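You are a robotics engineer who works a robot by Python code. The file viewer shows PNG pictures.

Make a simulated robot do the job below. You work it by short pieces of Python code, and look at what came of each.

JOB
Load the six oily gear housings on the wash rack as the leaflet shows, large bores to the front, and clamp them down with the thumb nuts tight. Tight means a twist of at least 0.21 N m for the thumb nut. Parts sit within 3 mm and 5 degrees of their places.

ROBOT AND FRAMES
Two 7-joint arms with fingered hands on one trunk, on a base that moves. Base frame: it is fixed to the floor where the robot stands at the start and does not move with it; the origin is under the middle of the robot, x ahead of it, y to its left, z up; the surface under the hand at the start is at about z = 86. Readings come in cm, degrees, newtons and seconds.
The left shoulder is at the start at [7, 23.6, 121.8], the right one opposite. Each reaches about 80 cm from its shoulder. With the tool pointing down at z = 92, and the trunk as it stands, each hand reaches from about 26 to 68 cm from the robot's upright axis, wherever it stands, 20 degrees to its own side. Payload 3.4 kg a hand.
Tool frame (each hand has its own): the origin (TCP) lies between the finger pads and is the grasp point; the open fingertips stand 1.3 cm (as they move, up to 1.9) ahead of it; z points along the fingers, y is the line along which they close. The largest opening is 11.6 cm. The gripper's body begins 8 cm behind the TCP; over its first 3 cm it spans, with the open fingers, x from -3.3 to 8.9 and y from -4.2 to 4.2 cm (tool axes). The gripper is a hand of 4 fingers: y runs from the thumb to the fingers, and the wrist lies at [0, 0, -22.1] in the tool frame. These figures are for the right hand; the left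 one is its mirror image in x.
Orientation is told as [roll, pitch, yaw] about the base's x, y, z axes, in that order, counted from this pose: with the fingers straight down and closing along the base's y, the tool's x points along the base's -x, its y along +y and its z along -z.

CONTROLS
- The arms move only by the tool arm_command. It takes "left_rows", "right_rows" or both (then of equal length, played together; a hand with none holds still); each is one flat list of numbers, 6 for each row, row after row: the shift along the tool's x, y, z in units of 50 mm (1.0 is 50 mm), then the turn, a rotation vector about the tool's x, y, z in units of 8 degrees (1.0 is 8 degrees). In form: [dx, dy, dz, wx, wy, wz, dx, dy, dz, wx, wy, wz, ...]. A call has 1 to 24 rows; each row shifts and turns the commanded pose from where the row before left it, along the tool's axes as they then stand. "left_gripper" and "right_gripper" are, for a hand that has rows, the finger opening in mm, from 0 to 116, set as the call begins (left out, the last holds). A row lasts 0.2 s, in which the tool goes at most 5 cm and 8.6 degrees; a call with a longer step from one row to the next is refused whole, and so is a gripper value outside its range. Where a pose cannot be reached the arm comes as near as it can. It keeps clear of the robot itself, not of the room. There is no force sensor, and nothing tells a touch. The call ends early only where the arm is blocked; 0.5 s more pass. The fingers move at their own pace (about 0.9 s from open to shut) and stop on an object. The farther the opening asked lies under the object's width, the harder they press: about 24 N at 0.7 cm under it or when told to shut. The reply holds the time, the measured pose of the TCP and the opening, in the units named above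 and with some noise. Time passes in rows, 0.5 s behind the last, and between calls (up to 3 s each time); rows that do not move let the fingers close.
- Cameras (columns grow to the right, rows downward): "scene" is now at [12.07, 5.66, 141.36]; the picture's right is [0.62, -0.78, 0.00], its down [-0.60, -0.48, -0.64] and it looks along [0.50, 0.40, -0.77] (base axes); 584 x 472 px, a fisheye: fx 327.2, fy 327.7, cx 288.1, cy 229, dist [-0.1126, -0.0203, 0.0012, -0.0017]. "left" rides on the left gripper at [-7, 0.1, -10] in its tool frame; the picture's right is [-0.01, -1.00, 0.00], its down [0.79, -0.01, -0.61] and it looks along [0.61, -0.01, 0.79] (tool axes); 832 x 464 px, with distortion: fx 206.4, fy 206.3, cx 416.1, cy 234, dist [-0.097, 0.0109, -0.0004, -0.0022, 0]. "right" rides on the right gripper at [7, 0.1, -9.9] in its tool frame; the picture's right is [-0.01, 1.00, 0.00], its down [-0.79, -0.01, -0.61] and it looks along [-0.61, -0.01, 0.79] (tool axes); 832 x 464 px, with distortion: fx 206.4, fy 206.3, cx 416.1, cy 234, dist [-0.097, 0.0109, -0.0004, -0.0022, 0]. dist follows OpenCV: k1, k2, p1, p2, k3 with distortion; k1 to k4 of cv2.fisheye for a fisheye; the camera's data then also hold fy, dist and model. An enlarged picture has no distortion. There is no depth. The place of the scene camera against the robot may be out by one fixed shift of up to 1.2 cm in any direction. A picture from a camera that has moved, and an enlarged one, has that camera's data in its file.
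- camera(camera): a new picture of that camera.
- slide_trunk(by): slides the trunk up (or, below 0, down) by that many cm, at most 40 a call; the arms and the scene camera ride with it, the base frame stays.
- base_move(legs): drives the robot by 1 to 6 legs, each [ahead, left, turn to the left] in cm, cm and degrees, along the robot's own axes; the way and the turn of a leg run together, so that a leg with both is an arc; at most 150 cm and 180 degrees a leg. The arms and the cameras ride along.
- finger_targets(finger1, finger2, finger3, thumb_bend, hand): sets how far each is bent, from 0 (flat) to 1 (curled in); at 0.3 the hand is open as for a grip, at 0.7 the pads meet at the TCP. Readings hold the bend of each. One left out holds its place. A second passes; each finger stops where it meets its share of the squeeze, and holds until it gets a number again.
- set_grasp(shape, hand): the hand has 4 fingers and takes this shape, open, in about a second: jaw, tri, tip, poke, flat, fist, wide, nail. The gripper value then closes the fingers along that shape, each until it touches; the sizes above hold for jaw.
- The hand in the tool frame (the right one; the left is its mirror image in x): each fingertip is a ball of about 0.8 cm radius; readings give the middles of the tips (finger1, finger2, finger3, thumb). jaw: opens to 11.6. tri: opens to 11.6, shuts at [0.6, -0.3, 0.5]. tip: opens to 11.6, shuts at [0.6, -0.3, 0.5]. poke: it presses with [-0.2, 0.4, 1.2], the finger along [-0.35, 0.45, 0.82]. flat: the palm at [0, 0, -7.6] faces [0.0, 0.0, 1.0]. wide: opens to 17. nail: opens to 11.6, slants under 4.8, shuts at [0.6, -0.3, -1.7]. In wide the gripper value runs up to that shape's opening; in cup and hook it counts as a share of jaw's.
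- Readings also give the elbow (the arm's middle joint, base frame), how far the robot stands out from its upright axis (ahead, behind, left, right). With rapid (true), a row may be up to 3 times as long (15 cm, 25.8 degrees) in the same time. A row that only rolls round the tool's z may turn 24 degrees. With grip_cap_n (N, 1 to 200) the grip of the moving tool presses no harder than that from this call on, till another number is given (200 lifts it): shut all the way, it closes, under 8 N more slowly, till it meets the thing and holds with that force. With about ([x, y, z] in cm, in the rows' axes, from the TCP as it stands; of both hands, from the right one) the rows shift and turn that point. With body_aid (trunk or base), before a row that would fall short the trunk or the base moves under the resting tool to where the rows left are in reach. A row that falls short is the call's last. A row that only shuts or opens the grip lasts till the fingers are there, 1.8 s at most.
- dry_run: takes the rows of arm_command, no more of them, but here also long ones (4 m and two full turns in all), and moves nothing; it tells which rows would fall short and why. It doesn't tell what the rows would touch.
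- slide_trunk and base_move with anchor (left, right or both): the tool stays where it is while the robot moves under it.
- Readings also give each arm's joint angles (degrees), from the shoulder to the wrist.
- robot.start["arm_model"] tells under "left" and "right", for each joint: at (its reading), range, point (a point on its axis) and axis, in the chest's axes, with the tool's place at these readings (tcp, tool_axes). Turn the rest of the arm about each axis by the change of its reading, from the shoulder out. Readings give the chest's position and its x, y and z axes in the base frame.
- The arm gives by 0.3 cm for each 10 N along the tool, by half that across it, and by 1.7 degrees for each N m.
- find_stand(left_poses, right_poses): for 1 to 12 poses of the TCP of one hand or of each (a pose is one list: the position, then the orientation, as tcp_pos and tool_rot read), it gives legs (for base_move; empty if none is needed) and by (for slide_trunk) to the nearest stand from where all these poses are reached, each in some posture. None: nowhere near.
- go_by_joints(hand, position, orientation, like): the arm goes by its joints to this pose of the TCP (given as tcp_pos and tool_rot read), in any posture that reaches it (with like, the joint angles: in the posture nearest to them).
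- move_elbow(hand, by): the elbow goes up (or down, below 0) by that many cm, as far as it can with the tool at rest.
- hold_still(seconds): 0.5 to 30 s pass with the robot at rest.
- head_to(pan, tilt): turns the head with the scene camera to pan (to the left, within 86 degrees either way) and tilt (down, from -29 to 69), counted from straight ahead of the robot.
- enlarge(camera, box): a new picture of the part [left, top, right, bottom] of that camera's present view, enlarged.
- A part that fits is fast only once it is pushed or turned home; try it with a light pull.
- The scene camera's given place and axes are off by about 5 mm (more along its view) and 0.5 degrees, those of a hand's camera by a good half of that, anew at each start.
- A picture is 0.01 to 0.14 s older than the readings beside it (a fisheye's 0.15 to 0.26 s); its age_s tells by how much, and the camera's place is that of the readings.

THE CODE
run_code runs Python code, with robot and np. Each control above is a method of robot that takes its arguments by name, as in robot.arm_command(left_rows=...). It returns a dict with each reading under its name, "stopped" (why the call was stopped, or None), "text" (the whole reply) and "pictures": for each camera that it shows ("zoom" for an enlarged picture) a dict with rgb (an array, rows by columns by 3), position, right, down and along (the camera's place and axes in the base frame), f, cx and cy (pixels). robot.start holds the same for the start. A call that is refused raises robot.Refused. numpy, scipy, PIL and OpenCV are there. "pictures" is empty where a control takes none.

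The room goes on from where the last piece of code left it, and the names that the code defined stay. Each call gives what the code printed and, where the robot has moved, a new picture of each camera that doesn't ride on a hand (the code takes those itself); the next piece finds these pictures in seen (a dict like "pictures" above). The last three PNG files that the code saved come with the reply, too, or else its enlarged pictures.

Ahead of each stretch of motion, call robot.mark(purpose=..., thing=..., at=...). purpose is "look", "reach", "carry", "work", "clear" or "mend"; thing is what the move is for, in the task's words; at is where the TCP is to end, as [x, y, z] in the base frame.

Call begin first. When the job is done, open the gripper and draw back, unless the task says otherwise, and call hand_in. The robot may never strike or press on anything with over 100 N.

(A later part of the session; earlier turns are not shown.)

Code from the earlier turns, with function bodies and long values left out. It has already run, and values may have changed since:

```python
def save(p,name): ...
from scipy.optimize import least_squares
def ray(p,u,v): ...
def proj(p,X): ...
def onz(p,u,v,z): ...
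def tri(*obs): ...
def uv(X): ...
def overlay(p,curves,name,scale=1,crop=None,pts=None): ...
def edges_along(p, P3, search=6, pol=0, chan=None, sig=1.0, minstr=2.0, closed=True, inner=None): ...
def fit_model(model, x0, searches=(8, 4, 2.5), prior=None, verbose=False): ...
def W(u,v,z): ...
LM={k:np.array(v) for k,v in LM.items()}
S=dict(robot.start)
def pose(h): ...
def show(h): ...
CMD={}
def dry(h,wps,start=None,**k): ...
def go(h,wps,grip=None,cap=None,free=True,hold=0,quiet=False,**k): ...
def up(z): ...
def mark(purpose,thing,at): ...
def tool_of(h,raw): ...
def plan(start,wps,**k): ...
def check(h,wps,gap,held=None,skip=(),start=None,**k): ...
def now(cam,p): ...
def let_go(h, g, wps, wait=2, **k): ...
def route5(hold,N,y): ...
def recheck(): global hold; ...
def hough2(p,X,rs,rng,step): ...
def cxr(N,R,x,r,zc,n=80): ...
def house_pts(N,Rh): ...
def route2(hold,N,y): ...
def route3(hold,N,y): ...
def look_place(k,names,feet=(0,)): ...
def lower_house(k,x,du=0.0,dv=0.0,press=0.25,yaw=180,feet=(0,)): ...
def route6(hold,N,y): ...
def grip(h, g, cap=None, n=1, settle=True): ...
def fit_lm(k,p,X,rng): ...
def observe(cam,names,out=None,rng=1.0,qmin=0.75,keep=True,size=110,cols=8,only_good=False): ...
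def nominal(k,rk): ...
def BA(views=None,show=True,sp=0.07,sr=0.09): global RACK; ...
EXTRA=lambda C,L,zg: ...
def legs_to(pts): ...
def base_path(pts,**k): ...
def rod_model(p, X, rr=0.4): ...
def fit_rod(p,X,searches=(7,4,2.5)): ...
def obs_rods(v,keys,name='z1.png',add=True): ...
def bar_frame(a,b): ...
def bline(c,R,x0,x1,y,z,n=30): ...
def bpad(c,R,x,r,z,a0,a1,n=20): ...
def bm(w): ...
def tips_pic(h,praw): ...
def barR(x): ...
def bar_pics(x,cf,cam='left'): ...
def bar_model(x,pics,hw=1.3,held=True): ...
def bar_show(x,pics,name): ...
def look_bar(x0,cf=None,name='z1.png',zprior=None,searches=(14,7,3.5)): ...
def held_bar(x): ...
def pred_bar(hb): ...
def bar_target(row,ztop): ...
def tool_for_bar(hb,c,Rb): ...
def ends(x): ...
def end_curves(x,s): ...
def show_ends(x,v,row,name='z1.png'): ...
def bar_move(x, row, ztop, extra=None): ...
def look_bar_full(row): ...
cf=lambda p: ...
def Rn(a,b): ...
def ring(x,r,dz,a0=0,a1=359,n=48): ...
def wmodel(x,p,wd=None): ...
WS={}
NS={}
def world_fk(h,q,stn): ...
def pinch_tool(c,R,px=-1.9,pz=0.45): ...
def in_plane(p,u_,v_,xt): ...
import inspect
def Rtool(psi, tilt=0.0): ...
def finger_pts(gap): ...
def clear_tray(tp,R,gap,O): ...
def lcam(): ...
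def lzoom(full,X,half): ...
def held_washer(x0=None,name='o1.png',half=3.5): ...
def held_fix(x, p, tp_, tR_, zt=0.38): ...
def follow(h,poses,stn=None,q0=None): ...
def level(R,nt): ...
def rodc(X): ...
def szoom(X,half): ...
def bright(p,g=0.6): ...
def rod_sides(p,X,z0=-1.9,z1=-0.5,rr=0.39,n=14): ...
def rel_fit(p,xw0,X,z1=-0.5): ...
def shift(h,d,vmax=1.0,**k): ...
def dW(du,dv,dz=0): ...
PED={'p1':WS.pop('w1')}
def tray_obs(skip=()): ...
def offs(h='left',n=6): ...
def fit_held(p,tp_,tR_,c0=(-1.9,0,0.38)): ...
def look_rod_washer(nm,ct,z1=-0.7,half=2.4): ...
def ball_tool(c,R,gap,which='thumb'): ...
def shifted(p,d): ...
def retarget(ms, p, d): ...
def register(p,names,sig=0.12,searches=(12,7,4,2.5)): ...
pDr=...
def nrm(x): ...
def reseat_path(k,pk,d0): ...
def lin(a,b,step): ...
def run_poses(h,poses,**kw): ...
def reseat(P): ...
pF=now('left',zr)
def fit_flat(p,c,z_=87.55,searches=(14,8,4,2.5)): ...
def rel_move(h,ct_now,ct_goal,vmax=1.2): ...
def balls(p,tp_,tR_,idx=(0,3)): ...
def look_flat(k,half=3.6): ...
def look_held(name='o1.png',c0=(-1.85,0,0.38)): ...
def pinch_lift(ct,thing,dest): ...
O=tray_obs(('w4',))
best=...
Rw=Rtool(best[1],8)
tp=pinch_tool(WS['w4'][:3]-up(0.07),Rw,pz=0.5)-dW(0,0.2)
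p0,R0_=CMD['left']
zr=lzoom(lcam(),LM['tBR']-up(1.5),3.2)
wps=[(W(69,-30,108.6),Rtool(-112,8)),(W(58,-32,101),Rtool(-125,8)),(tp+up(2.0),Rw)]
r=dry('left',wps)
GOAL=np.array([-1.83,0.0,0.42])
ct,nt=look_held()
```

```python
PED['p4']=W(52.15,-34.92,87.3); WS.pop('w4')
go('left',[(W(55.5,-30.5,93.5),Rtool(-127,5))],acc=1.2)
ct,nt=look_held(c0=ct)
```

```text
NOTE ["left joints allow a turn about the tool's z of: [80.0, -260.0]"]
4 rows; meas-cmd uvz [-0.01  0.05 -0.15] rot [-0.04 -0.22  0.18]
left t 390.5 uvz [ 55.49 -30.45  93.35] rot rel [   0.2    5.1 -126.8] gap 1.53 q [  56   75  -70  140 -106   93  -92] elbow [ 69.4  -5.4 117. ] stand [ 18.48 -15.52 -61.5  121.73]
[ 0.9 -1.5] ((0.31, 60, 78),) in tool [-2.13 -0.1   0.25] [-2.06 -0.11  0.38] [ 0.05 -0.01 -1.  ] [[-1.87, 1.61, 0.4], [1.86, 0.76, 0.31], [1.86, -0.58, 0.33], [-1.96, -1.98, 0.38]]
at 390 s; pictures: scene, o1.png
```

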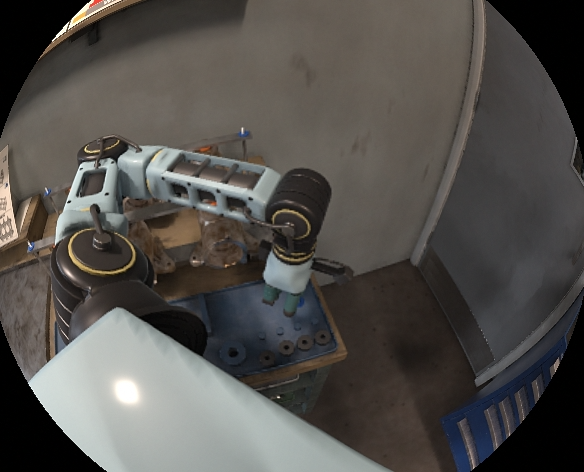

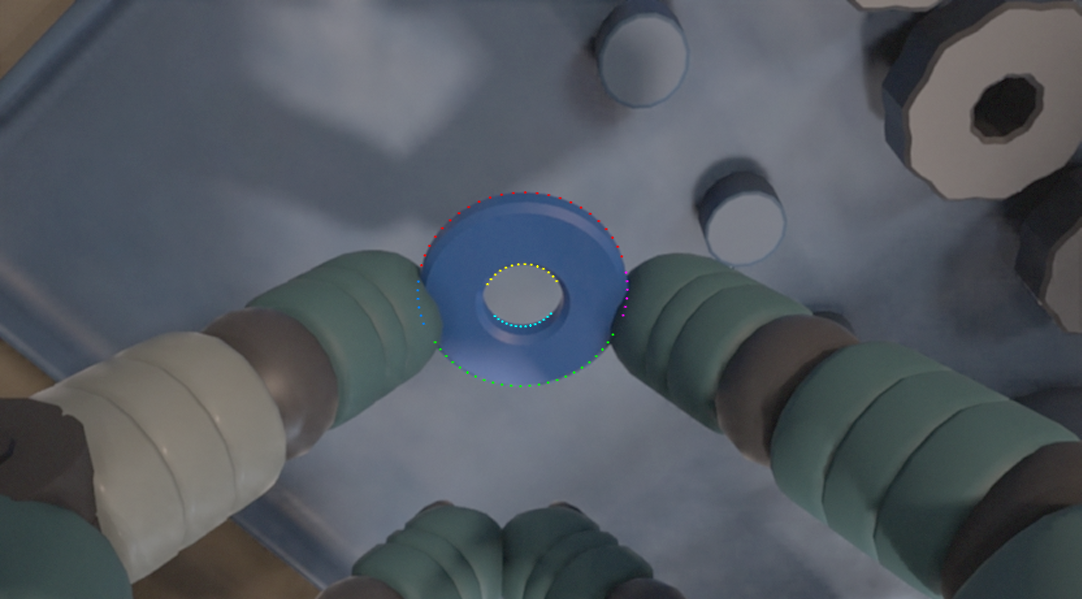

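```python
R=Rtool(-102,4.5); t_=LM['tFR']+up(1.2)-R@ct-dW(0,0.12)
wps=[(W(60,-29.5,102),Rtool(-118,5)),(t_+up(0.9)+dW(-4,0.5),R),(t_,R,2.0)]
check('left',wps,2.0); r=dry('left',wps); assert 'every row' in r['text']
mark('carry','blue washer',LM['tFR']-up(0.8)-R@ct)
go('left',wps,acc=1.2)
print(S['left_fingertips'])
cw,Xr,ct2,nt2,s=look_rod_washer('tFR',ct,z1=-1.1)
ps_=szoom(LM['tFR']+up(0.5),2.0)
overlay(bright(ps_,0.8),[ring(np.r_[cw,0,0],1.2,0)]+rodc(Xr),'o2.png',scale=1.6)
```

```text
9 rows; near: {'rodFR': (0.8, [73, -29, 107]), 'H2': (3.2, [61, -30, 102])}
dry: every row is in reach
left fingertips at the last pose, as now bent (base frame): [[81.6, -3.2, 106.4], [80.2, 0.4, 106.7], [78.9, 0.2, 106.7], [78.1, -3.8, 106.4]]
NOTE ["left joints allow a turn about the tool's z of: [60.0, -270.0]"]
10 rows; meas-cmd uvz [-0.04  0.15 -0.17] rot [-0.39  0.08  0.4 ]
left t 393.2 uvz [ 74.21 -29.44 106.89] rot rel [   0.     4.1 -101.6] gap 1.42 q [  68   85  -54  110  -88  108 -106] elbow [ 68.8  -1.7 121.2] stand [ 18.48 -15.51 -61.5  121.78]
[[-1.86, 1.35, 0.45], [1.86, 0.76, 0.31], [1.86, -0.58, 0.33], [-1.93, -1.91, 0.38]]
washer [ 73.57 -31.73 106.6 ] [ 2.  -0.7] (0.47, 54, 77) tool [-2.51 -0.23  0.16] fixed [ 73.58 -31.61 106.38]
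rod [ 73.95 -31.47 105.32] (array([-0.22,  0.19]), (0.16, 4, 5)) lateral -0.34 along -0.19
at 393 s; pictures: scene, o1.png, o2.png
```

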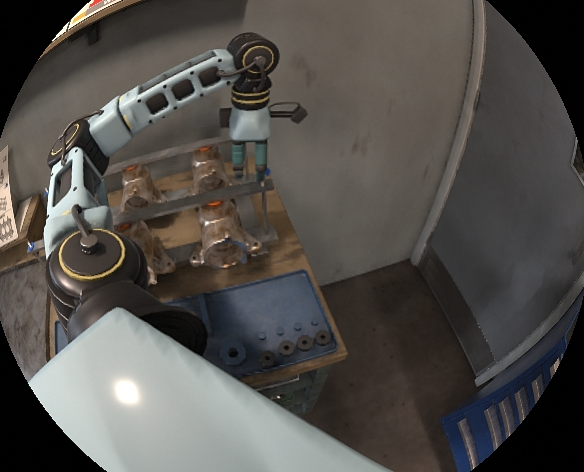

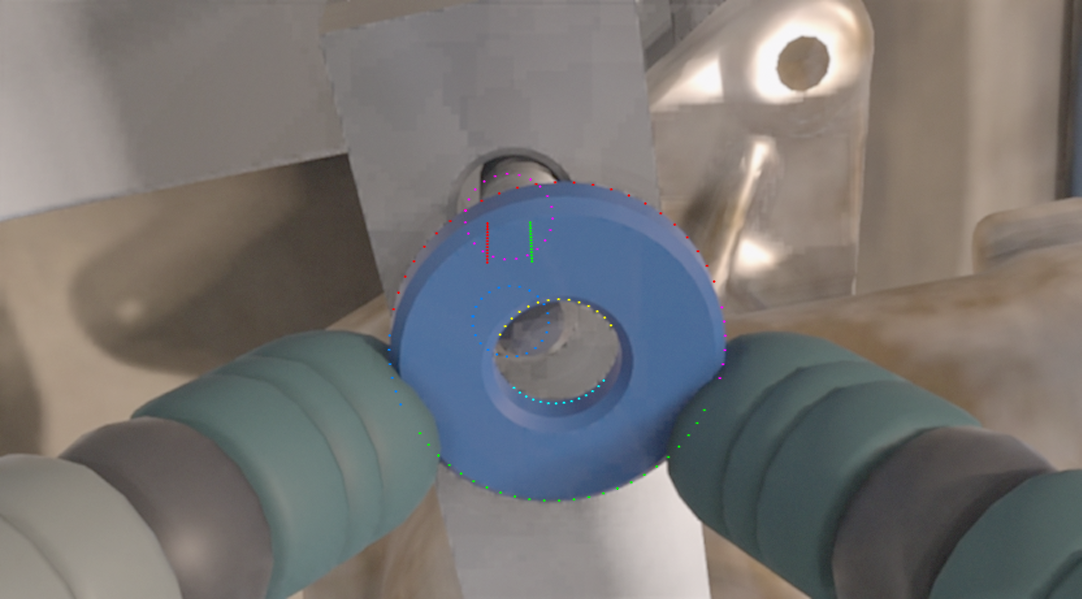

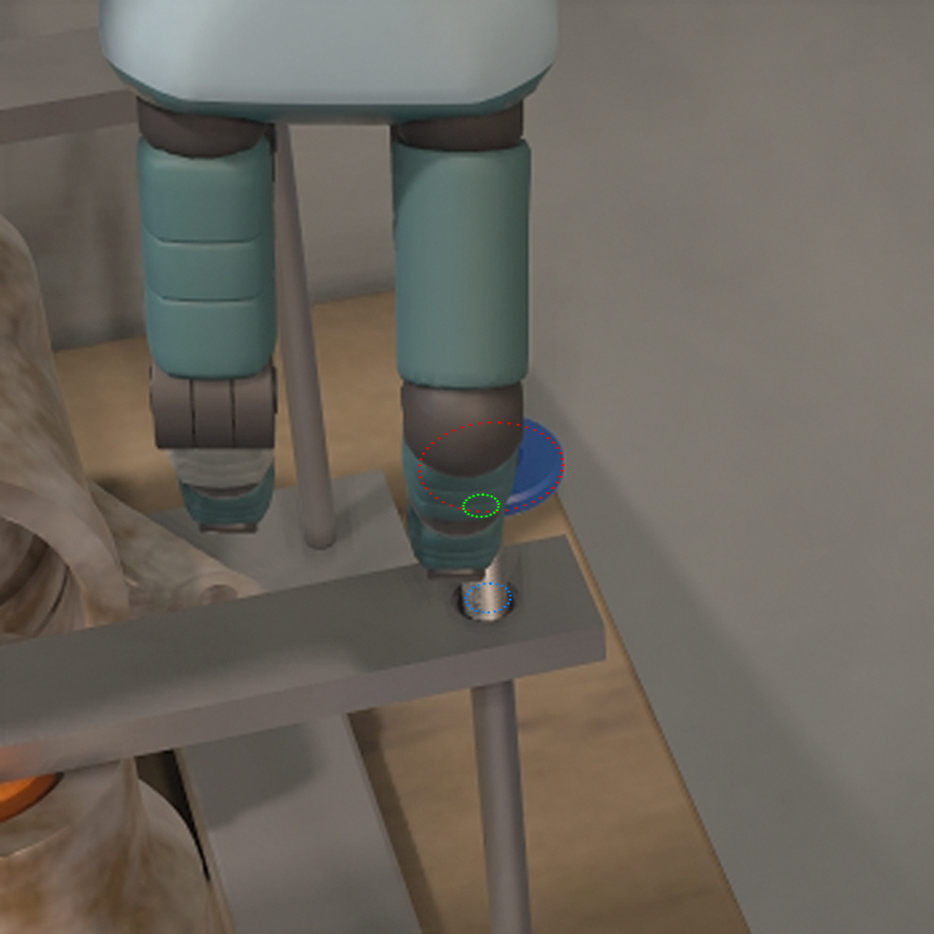

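```python
zr=lzoom(lcam(),LM['tFR']-up(0.2),2.4); p=now('left',zr); tp2,tR2=tool_of('left',zr)
ft=np.array(S['left_fingertips']); print(S['time'],ft)
o=fit_held(p,tp2,tR2,ct2); ct3,nt3=held_fix(o[0],p,tp2,tR2); print(o[1],np.round(ct3,2),np.round(ct2,2))
if ft[0,1]-ft[3,1]>2.7 and o[1][1]>30:
    p_,R_=CMD['left']
    d=dW(0.31,0.15)-R_@np.r_[(ct3-ct2)[:2],0]
    a=p_+d+up(-0.25)
    run_poses('left',[(a,R_),(a+up(-0.45),R_),(a+up(-1.0),R_),(a+up(-1.55),R_)]); show('left')
zr=lzoom(lcam(),LM['tFR']-up(0.8),2.6); save(bright(now('left',zr),0.6),'o1.png'); print(S['left_fingertips'])
```

```text
393.2 [[-1.86  1.35  0.45]
 [ 1.86  0.76  0.31]
 [ 1.86 -0.58  0.33]
 [-1.93 -1.91  0.38]]
(0.4, 53, 75) [-2.41 -0.24  0.38] [-2.42 -0.24  0.38]
left t 394.5 uvz [ 74.5  -29.22 105.23] rot rel [   0.     4.2 -101.6] gap 1.46 q [  66   86  -55  110  -89  105 -107] elbow [ 69.   -0.9 121.6] stand [ 18.48 -15.51 -61.5  121.79]
[[-1.86, 1.35, 0.45], [1.86, 0.76, 0.31], [1.86, -0.58, 0.33], [-1.93, -1.91, 0.38]]
at 394 s; pictures: scene, o1.png
```

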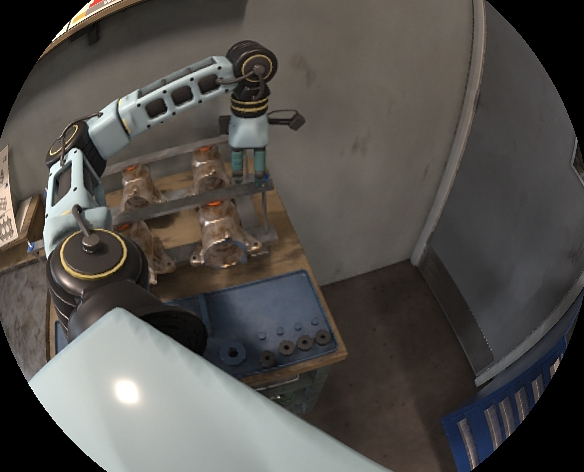

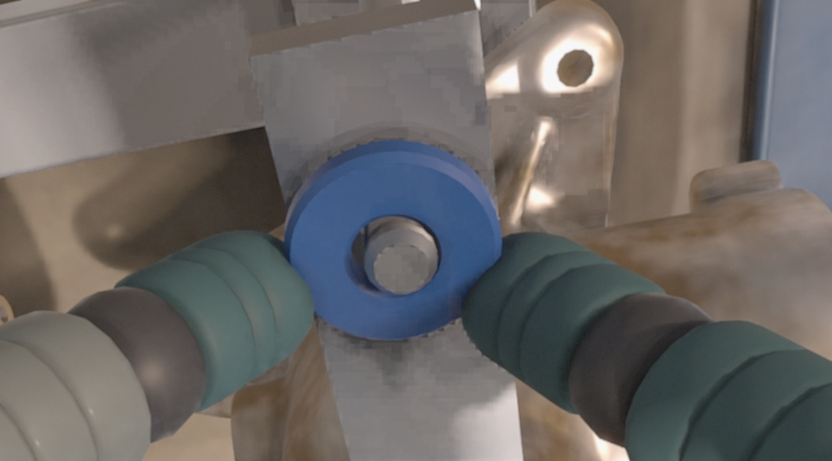

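```python
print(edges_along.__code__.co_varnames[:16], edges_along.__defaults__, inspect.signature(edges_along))
def pixray(p,px): return ray(p,*px)
# vertices of n3/n2/n1 top faces, picked in pF (1.6x) and pD (1.8x)
overlay(bright(pF,0.55),[],'o1.png',scale=3.2,crop=(390,0,800,330))
overlay(bright(pDr,0.55),[],'o2.png',scale=3.2,crop=(370,0,760,330))
```

```text
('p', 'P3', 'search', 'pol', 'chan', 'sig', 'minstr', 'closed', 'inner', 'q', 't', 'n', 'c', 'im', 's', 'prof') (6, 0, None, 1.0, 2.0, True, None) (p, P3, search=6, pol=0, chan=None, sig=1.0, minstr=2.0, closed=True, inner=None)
at 394 s; pictures: o1.png, o2.png
```

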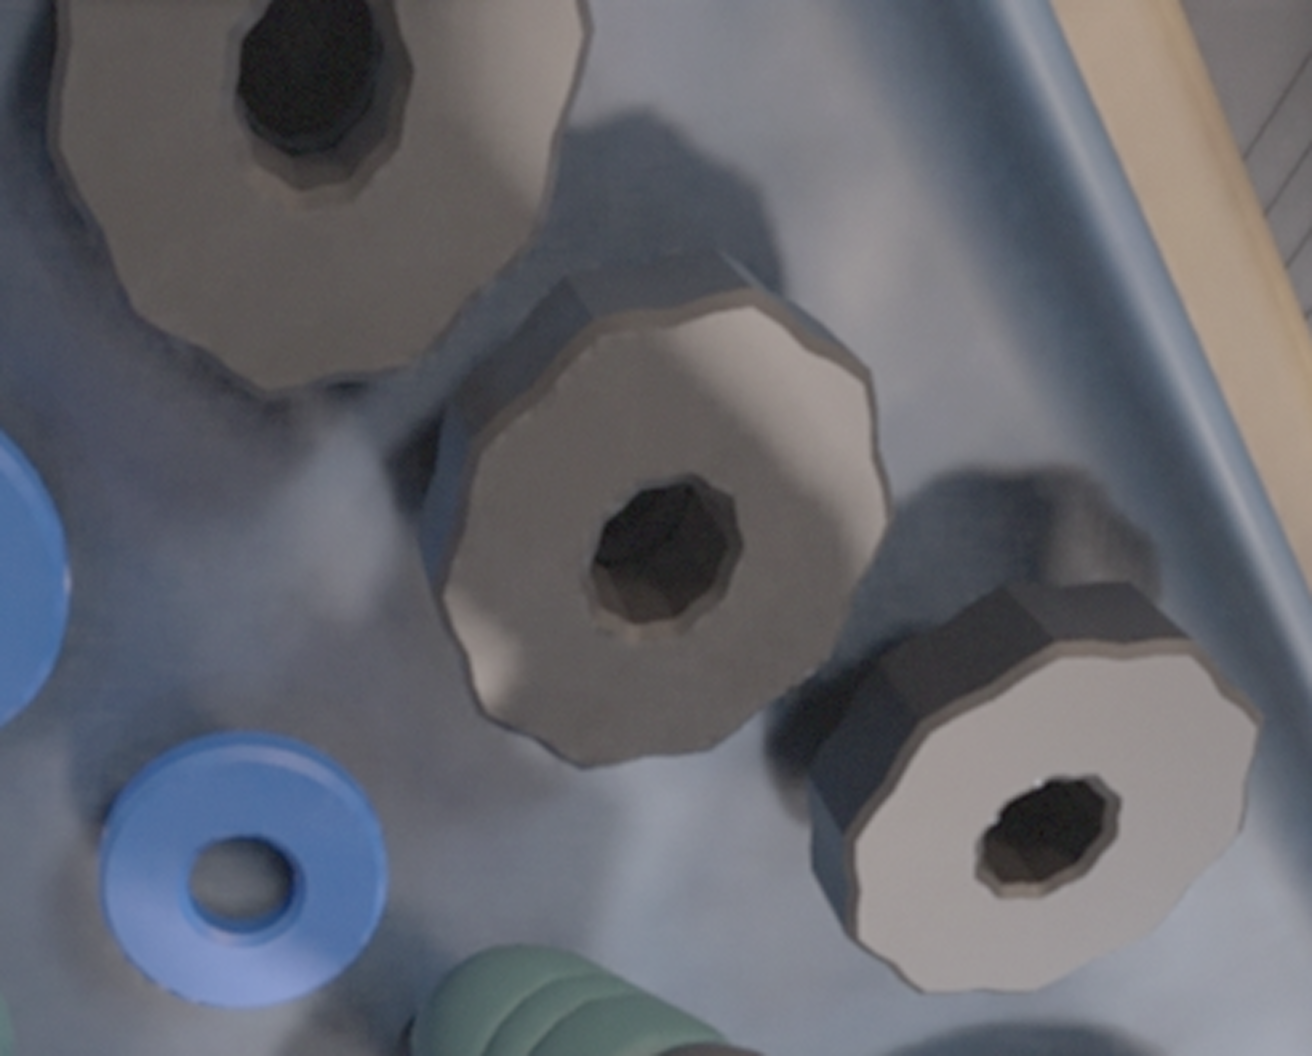

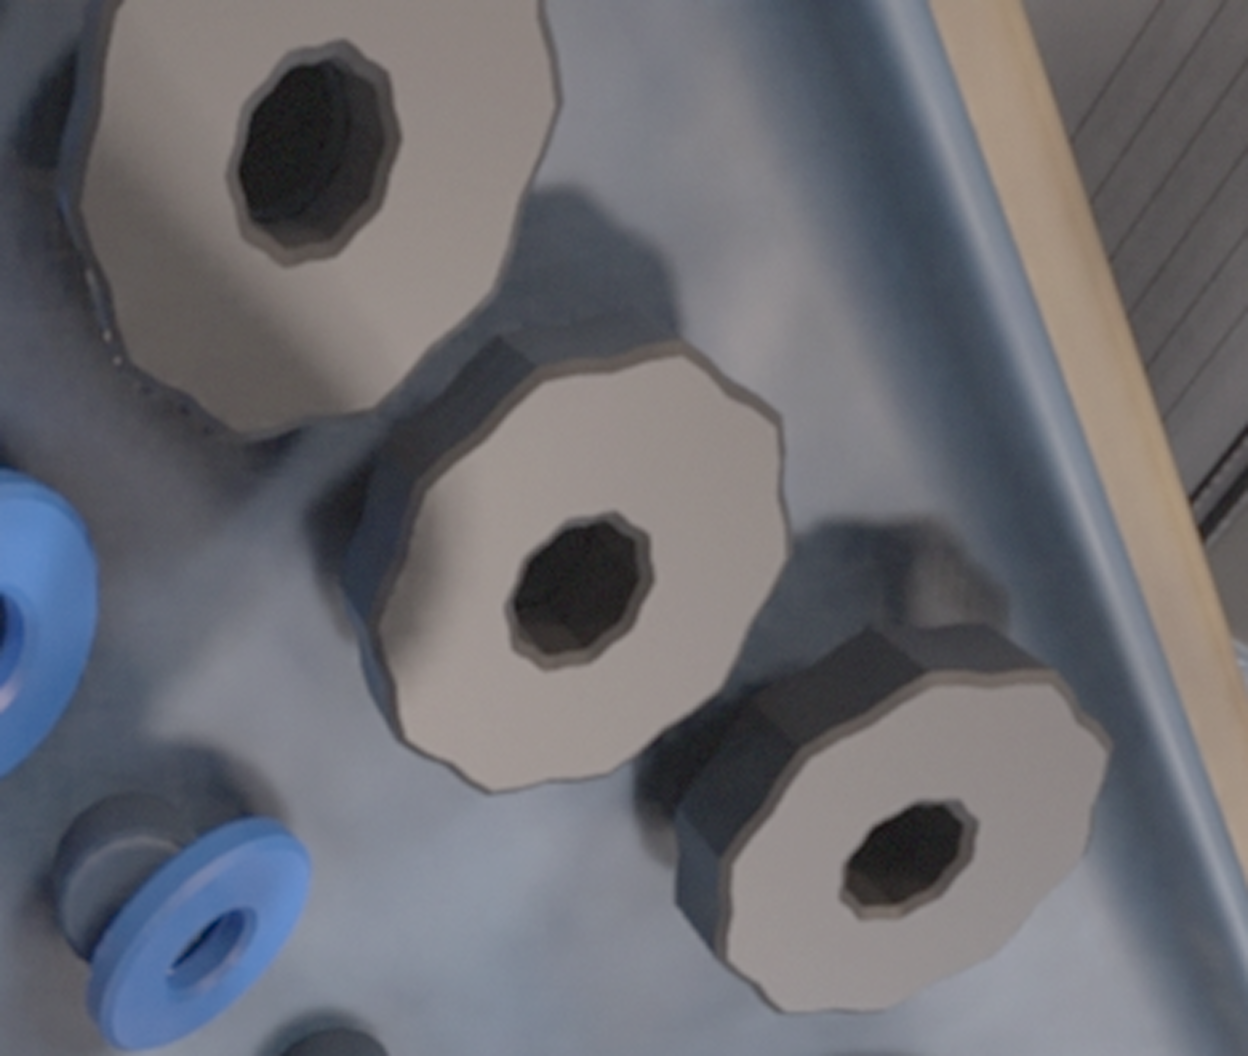

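```python
pFr=shifted(pF,dW(0.13,-0.05,0))
def px_(L,x0): return np.array([[x0+(a+0.5)/3.2-0.5,(b+0.5)/3.2-0.5] for a,b in L])
OB={'n2':[(pFr,px_([(588,318),(752,292),(871,372),(892,518),(832,658),(712,750),(583,770),(480,712),(438,598),(470,442)],390),{0:(567,278),1:(720,250),9:(447,402),8:(420,545)},390),
          (pDr,px_([(535,368),(682,342),(782,412),(792,555),(725,690),(608,778),(490,795),(398,740),(372,630),(415,485)],370),{0:(497,336),1:(645,308),9:(383,448),8:(345,580)},370)],
    'n1':[(pFr,px_([(1052,645),(1192,640),(1262,718),(1243,828),(1155,935),(1040,992),(920,994),(848,935),(847,838),(917,720)],390),{0:(1003,586),1:(1130,583),9:(876,662),8:(811,779),7:(812,868)},390),
          (pDr,px_([(925,672),(1058,672),(1114,745),(1088,852),(1000,952),(888,1012),(778,1013),(720,955),(720,858),(797,750)],370),{0:(872,627),1:(992,624),9:(752,700),8:(680,805),7:(677,903)},370)]}
def nverts(x,R_,dz):
    a=np.radians(x[5]-36*np.arange(10))
    return x[:3]+np.c_[R_*np.cos(a),R_*np.sin(a),np.full(10,dz)]@Rn(x[3],x[4]).T
NX={}
for k in OB:
    for fixR in (None,1.5):
        def res(x):
            R_=x[6] if fixR is None else fixR; out=[]
            for p,top,bot,x0 in OB[k]:
                out.append((proj(p,nverts(x,R_,-0.06))-top).ravel())
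                B_=proj(p,nverts(x,R_,-x[7]))
                for i,q in bot.items(): out.append(B_[i]-px_([q],x0)[0])
            return np.r_[np.concatenate(out),1e-3*(x[6]-1.5)]
        best=min((least_squares(res,np.r_[NS[k],0,0,ph,1.5,1.0]) for ph in range(0,360,60)),key=lambda s:s.cost)
        x=best.x; n=nrm(x)
        print(k,np.round(uv(x[:3]),2),'tilt',round(np.degrees(np.arccos(n[2])),1),'dir',round(np.degrees(np.arctan2(n[1],n[0]))),np.round(x[5:],2),'rms',round(np.sqrt(2*best.cost/len(best.fun)),2))
    NX[k]=x
```

```text
n2 [ 48.1  -27.98  87.86] tilt 1.0 dir -15 [-86.77   1.54   1.04] rms 0.9
n2 [ 48.1  -28.09  88.09] tilt 1.4 dir -45 [273.24   1.5    1.06] rms 1.07
n1 [ 47.07 -23.99  87.74] tilt 1.7 dir -55 [-94.83   1.55   1.14] rms 0.79
n1 [ 47.1  -24.22  88.03] tilt 2.2 dir -62 [265.16   1.5    1.13] rms 0.99
at 394 s; pictures: none, as the robot has not moved
```

```python
p0,R0_=CMD['left']
run_poses('left',[(p0+up(-0.35),R0_)])
p0,R0_=CMD['left']
mark('clear','blue washer',p0+up(3.2))
let_go('left',30,[(p0+up(3.2),R0_)],wait=3)
zr=lzoom(lcam(),LM['tFR']-up(1.5),4); pFRw=now('left',zr); save(bright(pFRw,0.6),'o2.png')
ps_=szoom(W(48.5,-30,88),4.5)
def npoly(x,dz=-0.06,R_=1.5,Rm=1.395,n=4):
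    pts=[]
    for i in range(10):
        a0=np.radians(x[5]+36*i); a1=a0+np.radians(18); a2=a0+np.radians(36)
        A_=np.array([R_*np.cos(a0),R_*np.sin(a0),dz]); M=np.array([Rm*np.cos(a1),Rm*np.sin(a1),dz]); B_=np.array([R_*np.cos(a2),R_*np.sin(a2),dz])
        pts+=[A_+(M-A_)*t for t in np.arange(n)/n]+[M+(B_-M)*t for t in np.arange(n)/n]
    return x[:3]+np.array(pts)@Rn(x[3],x[4]).T
cur=[npoly(np.r_[NX[k][:2],88.25,0,0,NX[k][5]]) for k in NX]+[ring(np.r_[NS[k][:2],88.25,0,0],0.46,-0.05) for k in NS]
overlay(bright(ps_,0.6),cur,'o1.png',scale=2)
```

```text
left t 397.5 uvz [ 74.56 -29.11 108.  ] rot rel [   0.1    4.1 -101.6] gap 3.08 q [  68   85  -52  109  -88  110 -107] elbow [ 68.8  -1.9 122. ] stand [ 18.48 -15.51 -61.5  121.78]
at 398 s; pictures: scene, o2.png, o1.png
```

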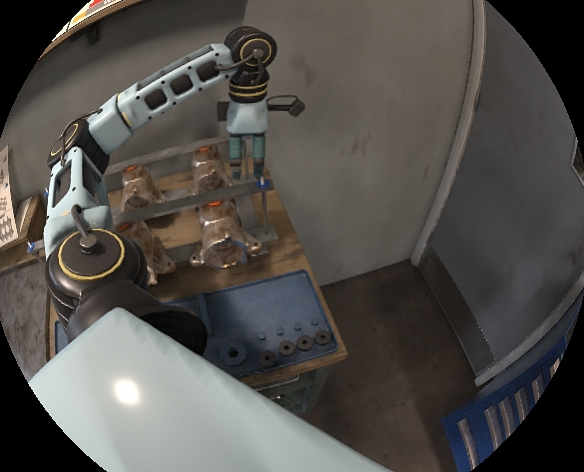

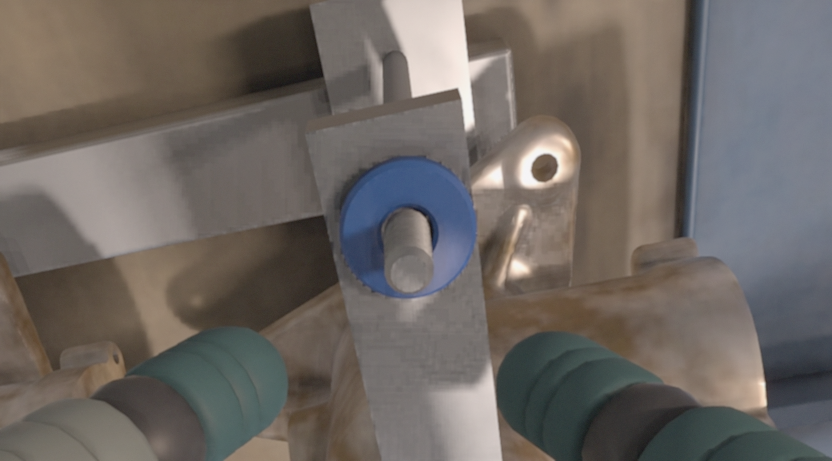

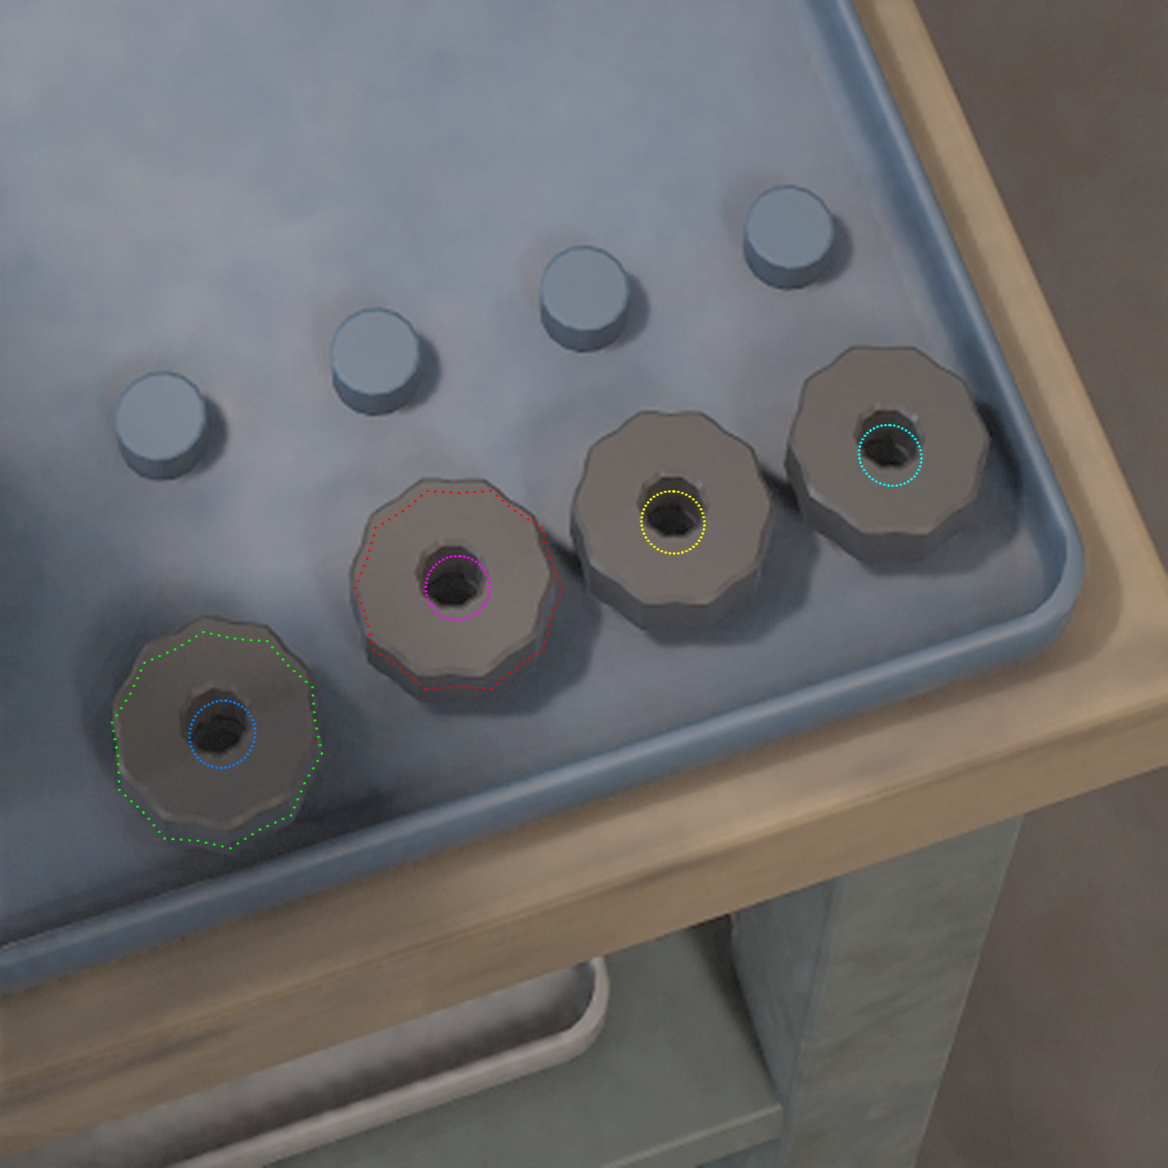

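```python
obsP={'p1':(162,417),'p2':(375,353),'p3':(585,291),'p4':(790,229)}
ds=[]
for k,q in obsP.items():
    X=onz(ps_,q[0]/2-0.25,q[1]/2-0.25,87.3); ds.append(PED[k]-X); print(k,np.round(uv(X),2),np.round(uv(PED[k]),2))
psr=shifted(ps_,np.mean(ds,0))
obsN={'n1':(216,720),'n2':(452,577),'n3':(673,508),'n4':(889,441)}
for k in ('n1','n2'):
    A_=np.array([nverts(NX[k],1.5,0).mean(0)])[0]
    X=tri((psr,obsN[k][0]/2-0.25,obsN[k][1]/2-0.25),(pFr,*proj(pFr,A_).ravel()),(pDr,*proj(pDr,A_).ravel()))
    print(k,X if not isinstance(X,np.ndarray) else np.round(uv(X),2), np.round(uv(X[0]),2) if isinstance(X,tuple) else '')
for k,q in obsN.items(): print(k,[np.round(uv(onz(psr,q[0]/2-0.25,q[1]/2-0.25,z_)),2) for z_ in (88.2,88.4)])
```

```text
p1 [ 52.23 -24.66  87.3 ] [ 52.05 -24.8   87.3 ]
p2 [ 52.24 -28.02  87.3 ] [ 52.1  -28.15  87.3 ]
p3 [ 52.24 -31.41  87.3 ] [ 52.1  -31.53  87.3 ]
p4 [ 52.27 -34.81  87.3 ] [ 52.15 -34.92  87.3 ]
n1 (array([52.69, -6.45, 88.27]), [0.03, 0.03, 0.01]) [ 47.13 -24.41  88.27]
n2 (array([54.91, -9.63, 88.25]), [0.0, 0.01, 0.01]) [ 48.11 -28.17  88.25]
n1 [array([ 47.18, -24.41,  88.2 ]), array([ 47.11, -24.4 ,  88.4 ])]
n2 [array([ 48.13, -28.17,  88.2 ]), array([ 48.05, -28.15,  88.4 ])]
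n3 [array([ 48.14, -31.56,  88.2 ]), array([ 48.06, -31.53,  88.4 ])]
n4 [array([ 48.14, -34.95,  88.2 ]), array([ 48.07, -34.91,  88.4 ])]
at 398 s; pictures: none, as the robot has not moved
```

```python
NS={'n1':W(47.13,-24.41,88.27),'n2':W(48.11,-28.17,88.27),'n3':W(48.11,-31.55,88.27),'n4':W(48.11,-34.93,88.27)}
R=Rtool(0,0); tp=NS['n4']+up(0.08)-dW(0,0.15)
wps=[(W(62,-33,106.5),Rtool(-65,2)),(W(52,-35.5,96.5),Rtool(-20,0)),(tp+up(2.6),R)]
check('left',wps,3.0); r=dry('left',wps)
Q=follow('left',plan(CMD['left'],wps)); print(np.round(Q[::2]))
assert 'every row' in r['text']
mark('reach','thumb nut',tp)
go('left',wps,grip=19)
zr=lzoom(lcam(),NS['n4']+up(0.5),4.5); p=now('left',zr); tp_,tR_=tool_of('left',zr)
def nmodel(x,p):
    P=npoly(x)
    return [(p,P,dict(minstr=1.0)),(p,ring(x,0.47,-0.05),dict(minstr=1.0))]
def fit_nut(p,c,z_=None,tilt=(0,0),model=None,searches=(12,7,4,2.5)):
    model=model or nmodel
    z_=c[2] if z_ is None else z_; best=None
    for ph in (0,9,18,27):
        try: o=fit_model(lambda a:model(np.r_[a[0],a[1],z_,tilt,a[2]],p),[c[0],c[1],ph],searches=searches)
        except Exception: continue
        sc=o[1][1]-30*o[1][0]
        if best is None or sc>best[0]: best=(sc,o)
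    a=best[1][0]; return np.r_[a[0],a[1],z_,tilt,a[2]],best[1][1]
x,e=fit_nut(p,NS['n4']); print(np.round(uv(x[:3]),2),x[5],e,'in tool',np.round(tR_.T@(x[:3]-tp_),2),S['left_fingertips'])
overlay(bright(p,0.55),[npoly(x),ring(x,0.47,-0.05),npoly(x,-1.0)]+balls(p,tp_,tR_,(0,1,2,3)),'o1.png',scale=1.6)
```

```text
16 rows; near: {'rodFR': (1.2, [71, -30, 108])}
dry: every row is in reach
left fingertips at the last pose, as now bent (base frame): [[58.2, -13.3, 90.4], [54.7, -14.6, 90.4], [56.3, -18.9, 90.4], [59.8, -17.5, 90.5]]
[[  69.   83.  -53.  108.  -88.  110. -104.    0.]
 [  68.   82.  -53.  115.  -86.  109.  -84.    0.]
 [  68.   80.  -53.  122.  -84.  107.  -59.    0.]
 [  67.   76.  -55.  128.  -85.  104.  -36.    0.]
 [  64.   73.  -58.  132.  -90.  100.  -14.    0.]
 [  60.   68.  -62.  135.  -97.   98.    7.    0.]
 [  56.   62.  -66.  136. -105.   96.   28.    0.]
 [  52.   59.  -70.  136. -113.   94.   43.    0.]]
NOTE ["left joints allow a turn about the tool's z of: [220.0, -140.0]"]
16 rows; meas-cmd uvz [-0.11  0.03  0.06] rot [-0.2 -0.3  0.1]
left t 401.2 uvz [ 48.   -35.05  91.01] rot rel [-0.2 -0.3  0.1] gap 1.88 q [  52   58  -73  137 -115   94   47] elbow [ 68.6 -11.9 112.5] stand [ 18.48 -15.51 -61.5  122.2 ]
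[ 48.09 -35.07  88.27] 20.528900258996625 (0.9, 55, 101) in tool [-0.02  0.16  2.67] [[-1.95, 1.81, 0.47], [1.93, 1.76, 0.55], [1.8, -1.76, 0.56], [-1.91, -1.7, 0.54]]
at 401 s; pictures: scene, o1.png
```

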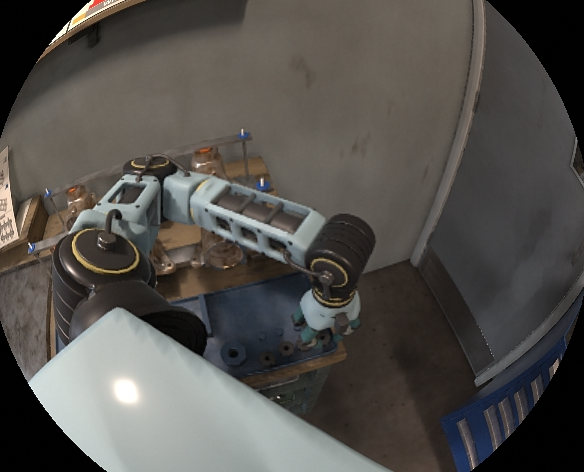

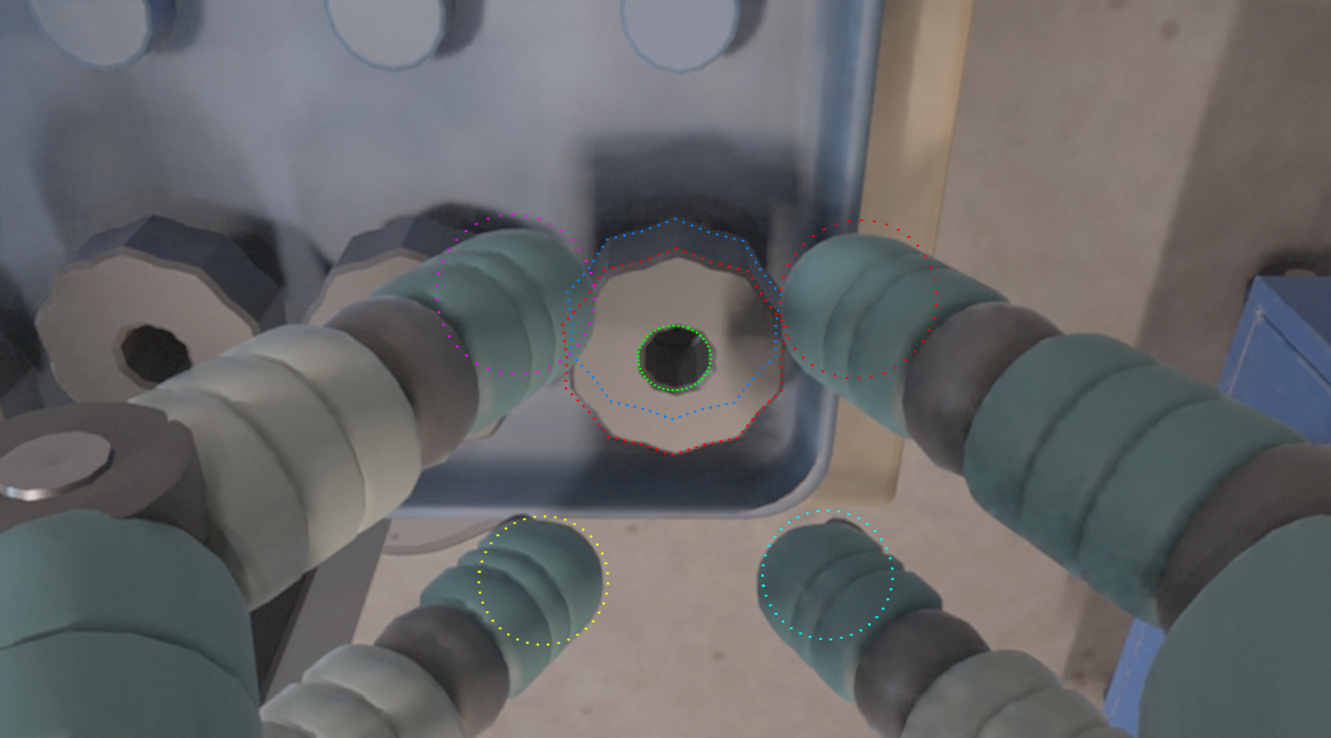

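```python
ct=tR_.T@(x[:3]-tp_)
rel_move('left',ct,[0,0.02,0.08],1.0)
def look_nut(c,half=3.6,name='o1.png',tilt=(0,0),bl=True):
    zr=lzoom(lcam(),c,half); p=now('left',zr); tp_,tR_=tool_of('left',zr)
    x,e=fit_nut(p,c,tilt=tilt); ct=tR_.T@(x[:3]-tp_)
    print('nut',np.round(uv(x[:3]),2),'phase',round(x[5],1),e,'in tool',np.round(ct,2),S['left_fingertips'])
    overlay(bright(p,0.55),[npoly(x),ring(x,0.47,-0.05),npoly(x,-1.0)]+(balls(p,tp_,tR_,(0,1,2,3)) if bl else []),name,scale=1.4)
    return x,ct,p
x,ct,p=look_nut(NS['n4'])
```

```text
NOTE ["left joints allow a turn about the tool's z of: [220.0, -130.0]"]
3 rows; meas-cmd uvz [-0.14  0.1   0.04] rot [-0.3 -0.3  0.1]
left t 402.5 uvz [ 47.98 -34.84  88.4 ] rot rel [-0.3 -0.3  0.1] gap 1.82 q [  49   58  -75  135 -119   90   46] elbow [ 68.3 -11.6 111.7] stand [ 18.48 -15.51 -61.5  122.17]
nut [ 48.06 -34.87  88.27] phase 19.6 (0.83, 46, 88) in tool [ 0.02 -0.11  0.23] [[-1.95, 1.81, 0.47], [1.93, 1.76, 0.55], [1.91, -1.63, 0.41], [-1.92, -1.54, 0.45]]
at 402 s; pictures: scene, o1.png
```

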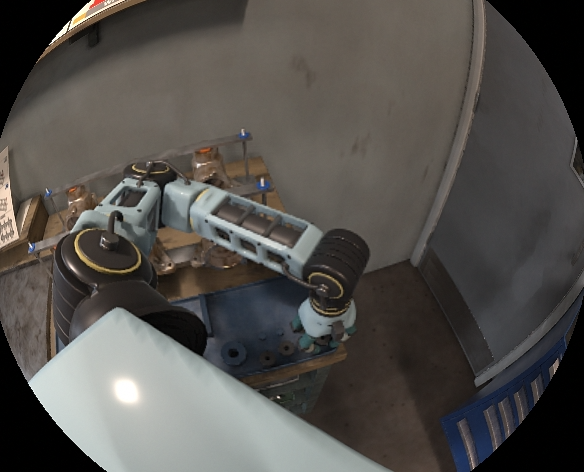

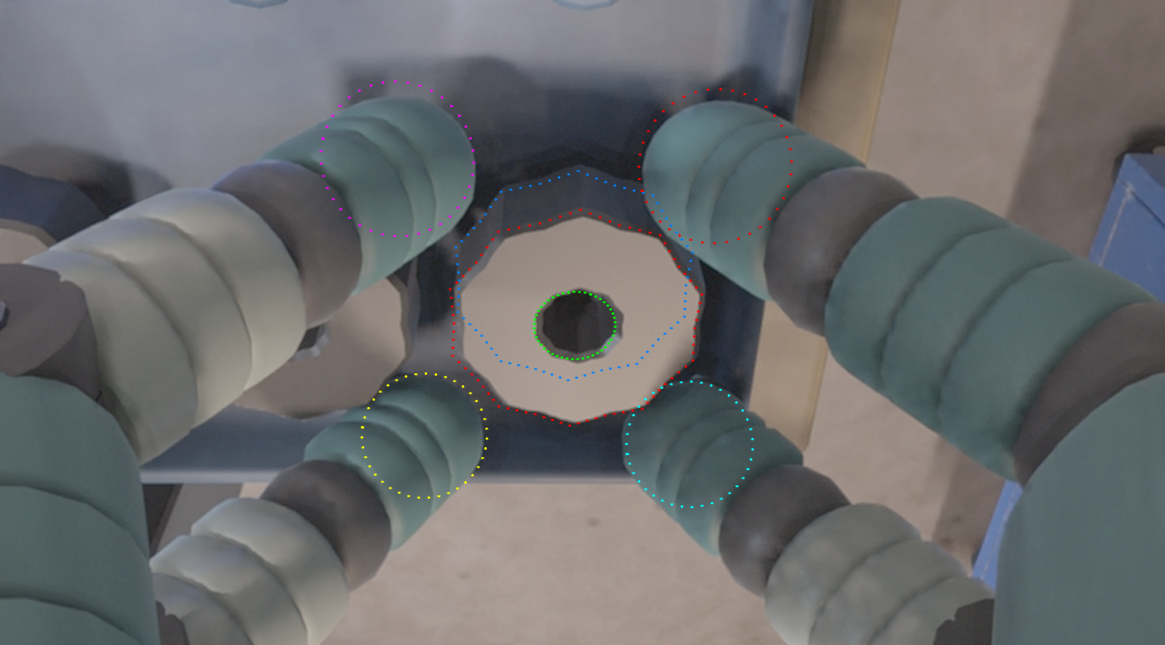

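```python
p_,R_=CMD['left']
run_poses('left',[(p_+up(-0.05),R_)]*8,left_gripper=0,grip_cap_n=6)
print(S['time'],S['left_fingertips'],S['left_finger_gap'])
x,ct,p=look_nut(NS['n4'],name='o2.png',bl=False)
mark('carry','thumb nut',LM['tBR']+up(1))
shift('left',up(2.4),0.8)
x,ct2,p=look_nut(pose('left')[0]+pose('left')[1]@ct,bl=False)
```

```text
404.2 [[-1.92, 0.56, 0.37], [1.95, 0.68, 0.42], [1.88, -0.61, 0.3], [-1.94, -0.6, 0.37]] 0.1
nut [ 48.1  -34.91  88.27] phase 0.4 (0.72, 51, 87) in tool [0.07 0.   0.04] [[-1.92, 0.56, 0.37], [1.95, 0.68, 0.42], [1.88, -0.61, 0.3], [-1.94, -0.6, 0.37]]
NOTE ["left joints allow a turn about the tool's z of: [220.0, -140.0]"]
4 rows; meas-cmd uvz [ 0.02  0.17 -0.01] rot [-0.2 -0.3  0.1]
left t 405.5 uvz [ 48.15 -34.77  90.7 ] rot rel [-0.2 -0.3  0.1] gap 0.1 q [  51   58  -72  137 -115   93   47] elbow [ 68.4 -11.5 112.2] stand [ 18.48 -15.51 -61.5  122.14]
nut [ 48.12 -34.8   90.66] phase -1.0 (0.84, 42, 79) in tool [0.05 0.   0.03] [[-1.92, 0.56, 0.37], [1.95, 0.68, 0.42], [1.88, -0.61, 0.3], [-1.94, -0.6, 0.37]]
at 406 s; pictures: scene, o2.png, o1.png
```

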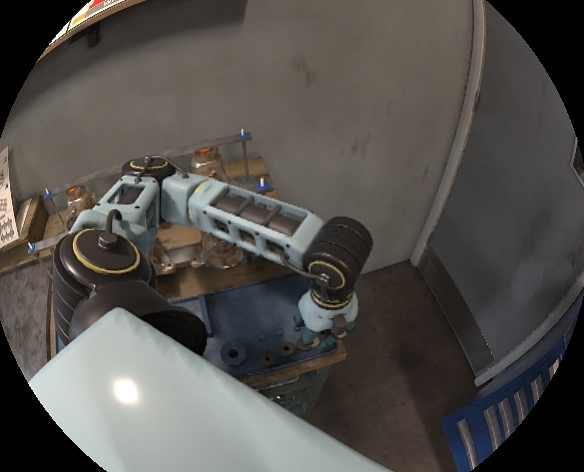

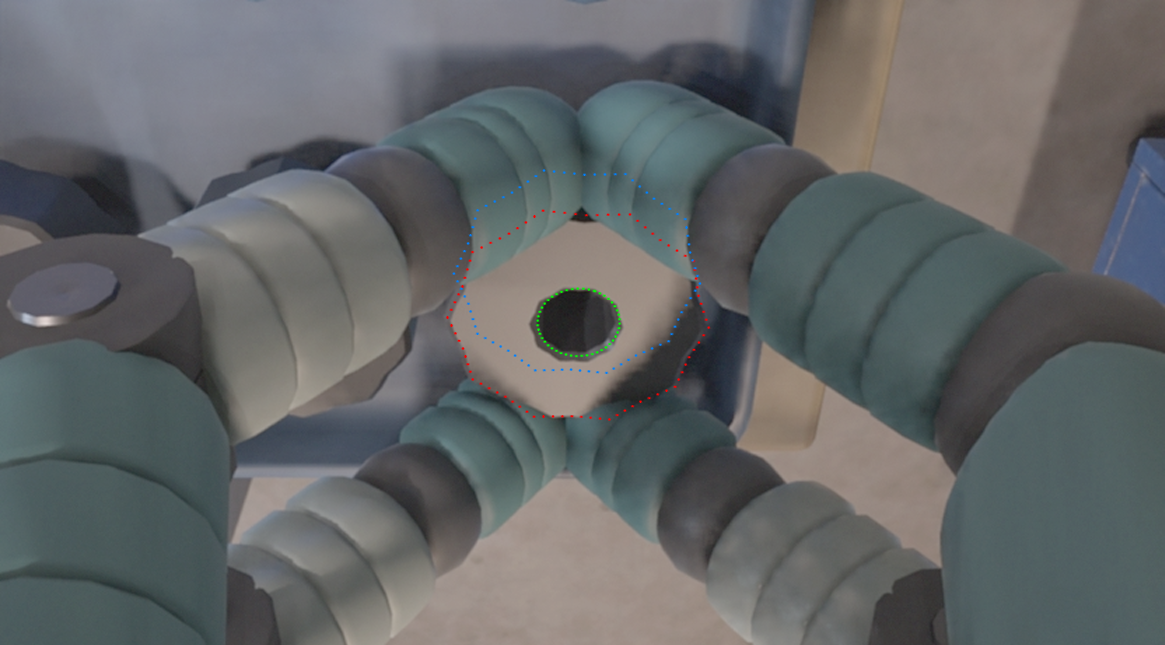

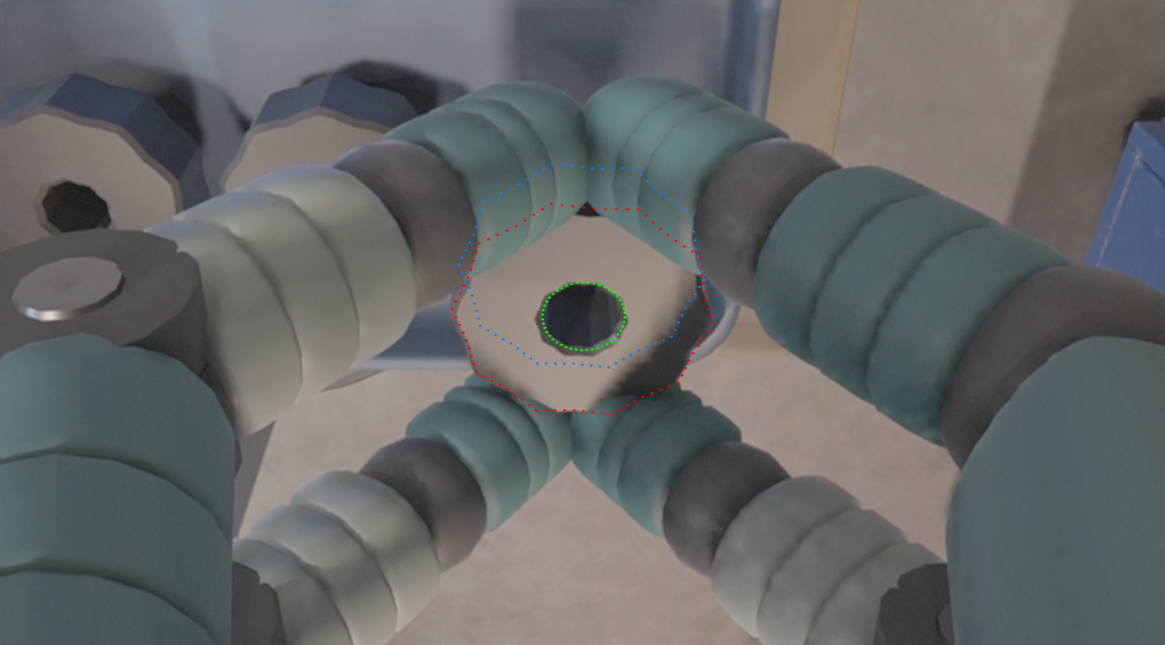

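```python
NS.pop('n4'); cn=np.array([0.03,0,0.04])
R=Rtool(75,0); t_=LM['tFR']+dW(0.08,-0.12,1.05+0.9)-R@cn
wps=[(W(55,-34,99),Rtool(22,0)),(W(64,-32.5,107),Rtool(48,0)),(t_+up(0.7)+dW(-3,0),Rtool(68,0)),(t_,R,2.0)]
check('left',wps,0.0); r=dry('left',wps); assert 'every row' in r['text']
mark('carry','thumb nut',LM['tFR']+up(0.9))
go('left',wps,acc=1.4)
tp_,tR_=pose('left')
x,ct,p=look_nut(tp_+tR_@cn,half=4.0,bl=False)
def barc(nm):
    X=LM[nm]; sg=-1 if nm[2]=='R' else 1
    P=[X+dW(du,sg*dv,-2.02) for du,dv in [(-1.3,-6),(-1.3,1.75),(1.3,1.75),(1.3,-6)]]
    return [np.array([a+(b-a)*t for t in np.linspace(0,1,40)]) for a,b in zip(P[:-1],P[1:])]
overlay(bright(p,0.55),[npoly(x),ring(x,0.47,-0.05)]+rodc(LM['tFR'])+barc('tFR')+[ring(np.r_[LM['tFR']-up(1.77),0,0],1.2,-0.1)],'o1.png',scale=1.4)
ps_=szoom(LM['tFR']+up(0.5),1.8)
overlay(bright(ps_,0.7),[npoly(x),npoly(x,-1.0)]+rodc(LM['tFR']),'o2.png',scale=1.8)
```

```text
13 rows; near: {'rodFR': (1.5, [73, -32, 108])}
dry: every row is in reach
left fingertips at the last pose, as now bent (base frame): [[79.3, -1.7, 106.9], [79.5, -5.5, 106.9], [80.8, -5.4, 107.0], [80.5, -1.6, 106.8]]
NOTE ["left joints allow a turn about the tool's z of: [240.0, -100.0]"]
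13 rows; meas-cmd uvz [0.01 0.31 0.03] rot [-0.22 -0.05  0.3 ]
left t 408.8 uvz [ 73.83 -31.22 107.34] rot rel [-0.1  0.2 75.3] gap 0.09 q [ 63  84 -49 109 -88 104  71] elbow [ 69.   -1.8 121.8] stand [ 18.48 -15.51 -61.5  122.19]
nut [ 73.85 -31.29 107.3 ] phase -18.1 (0.96, 40, 77) in tool [-0.03  0.05 -0.18] [[-1.92, 0.56, 0.37], [1.95, 0.68, 0.42], [1.88, -0.61, 0.3], [-1.94, -0.6, 0.37]]
at 409 s; pictures: scene, o1.png, o2.png
```

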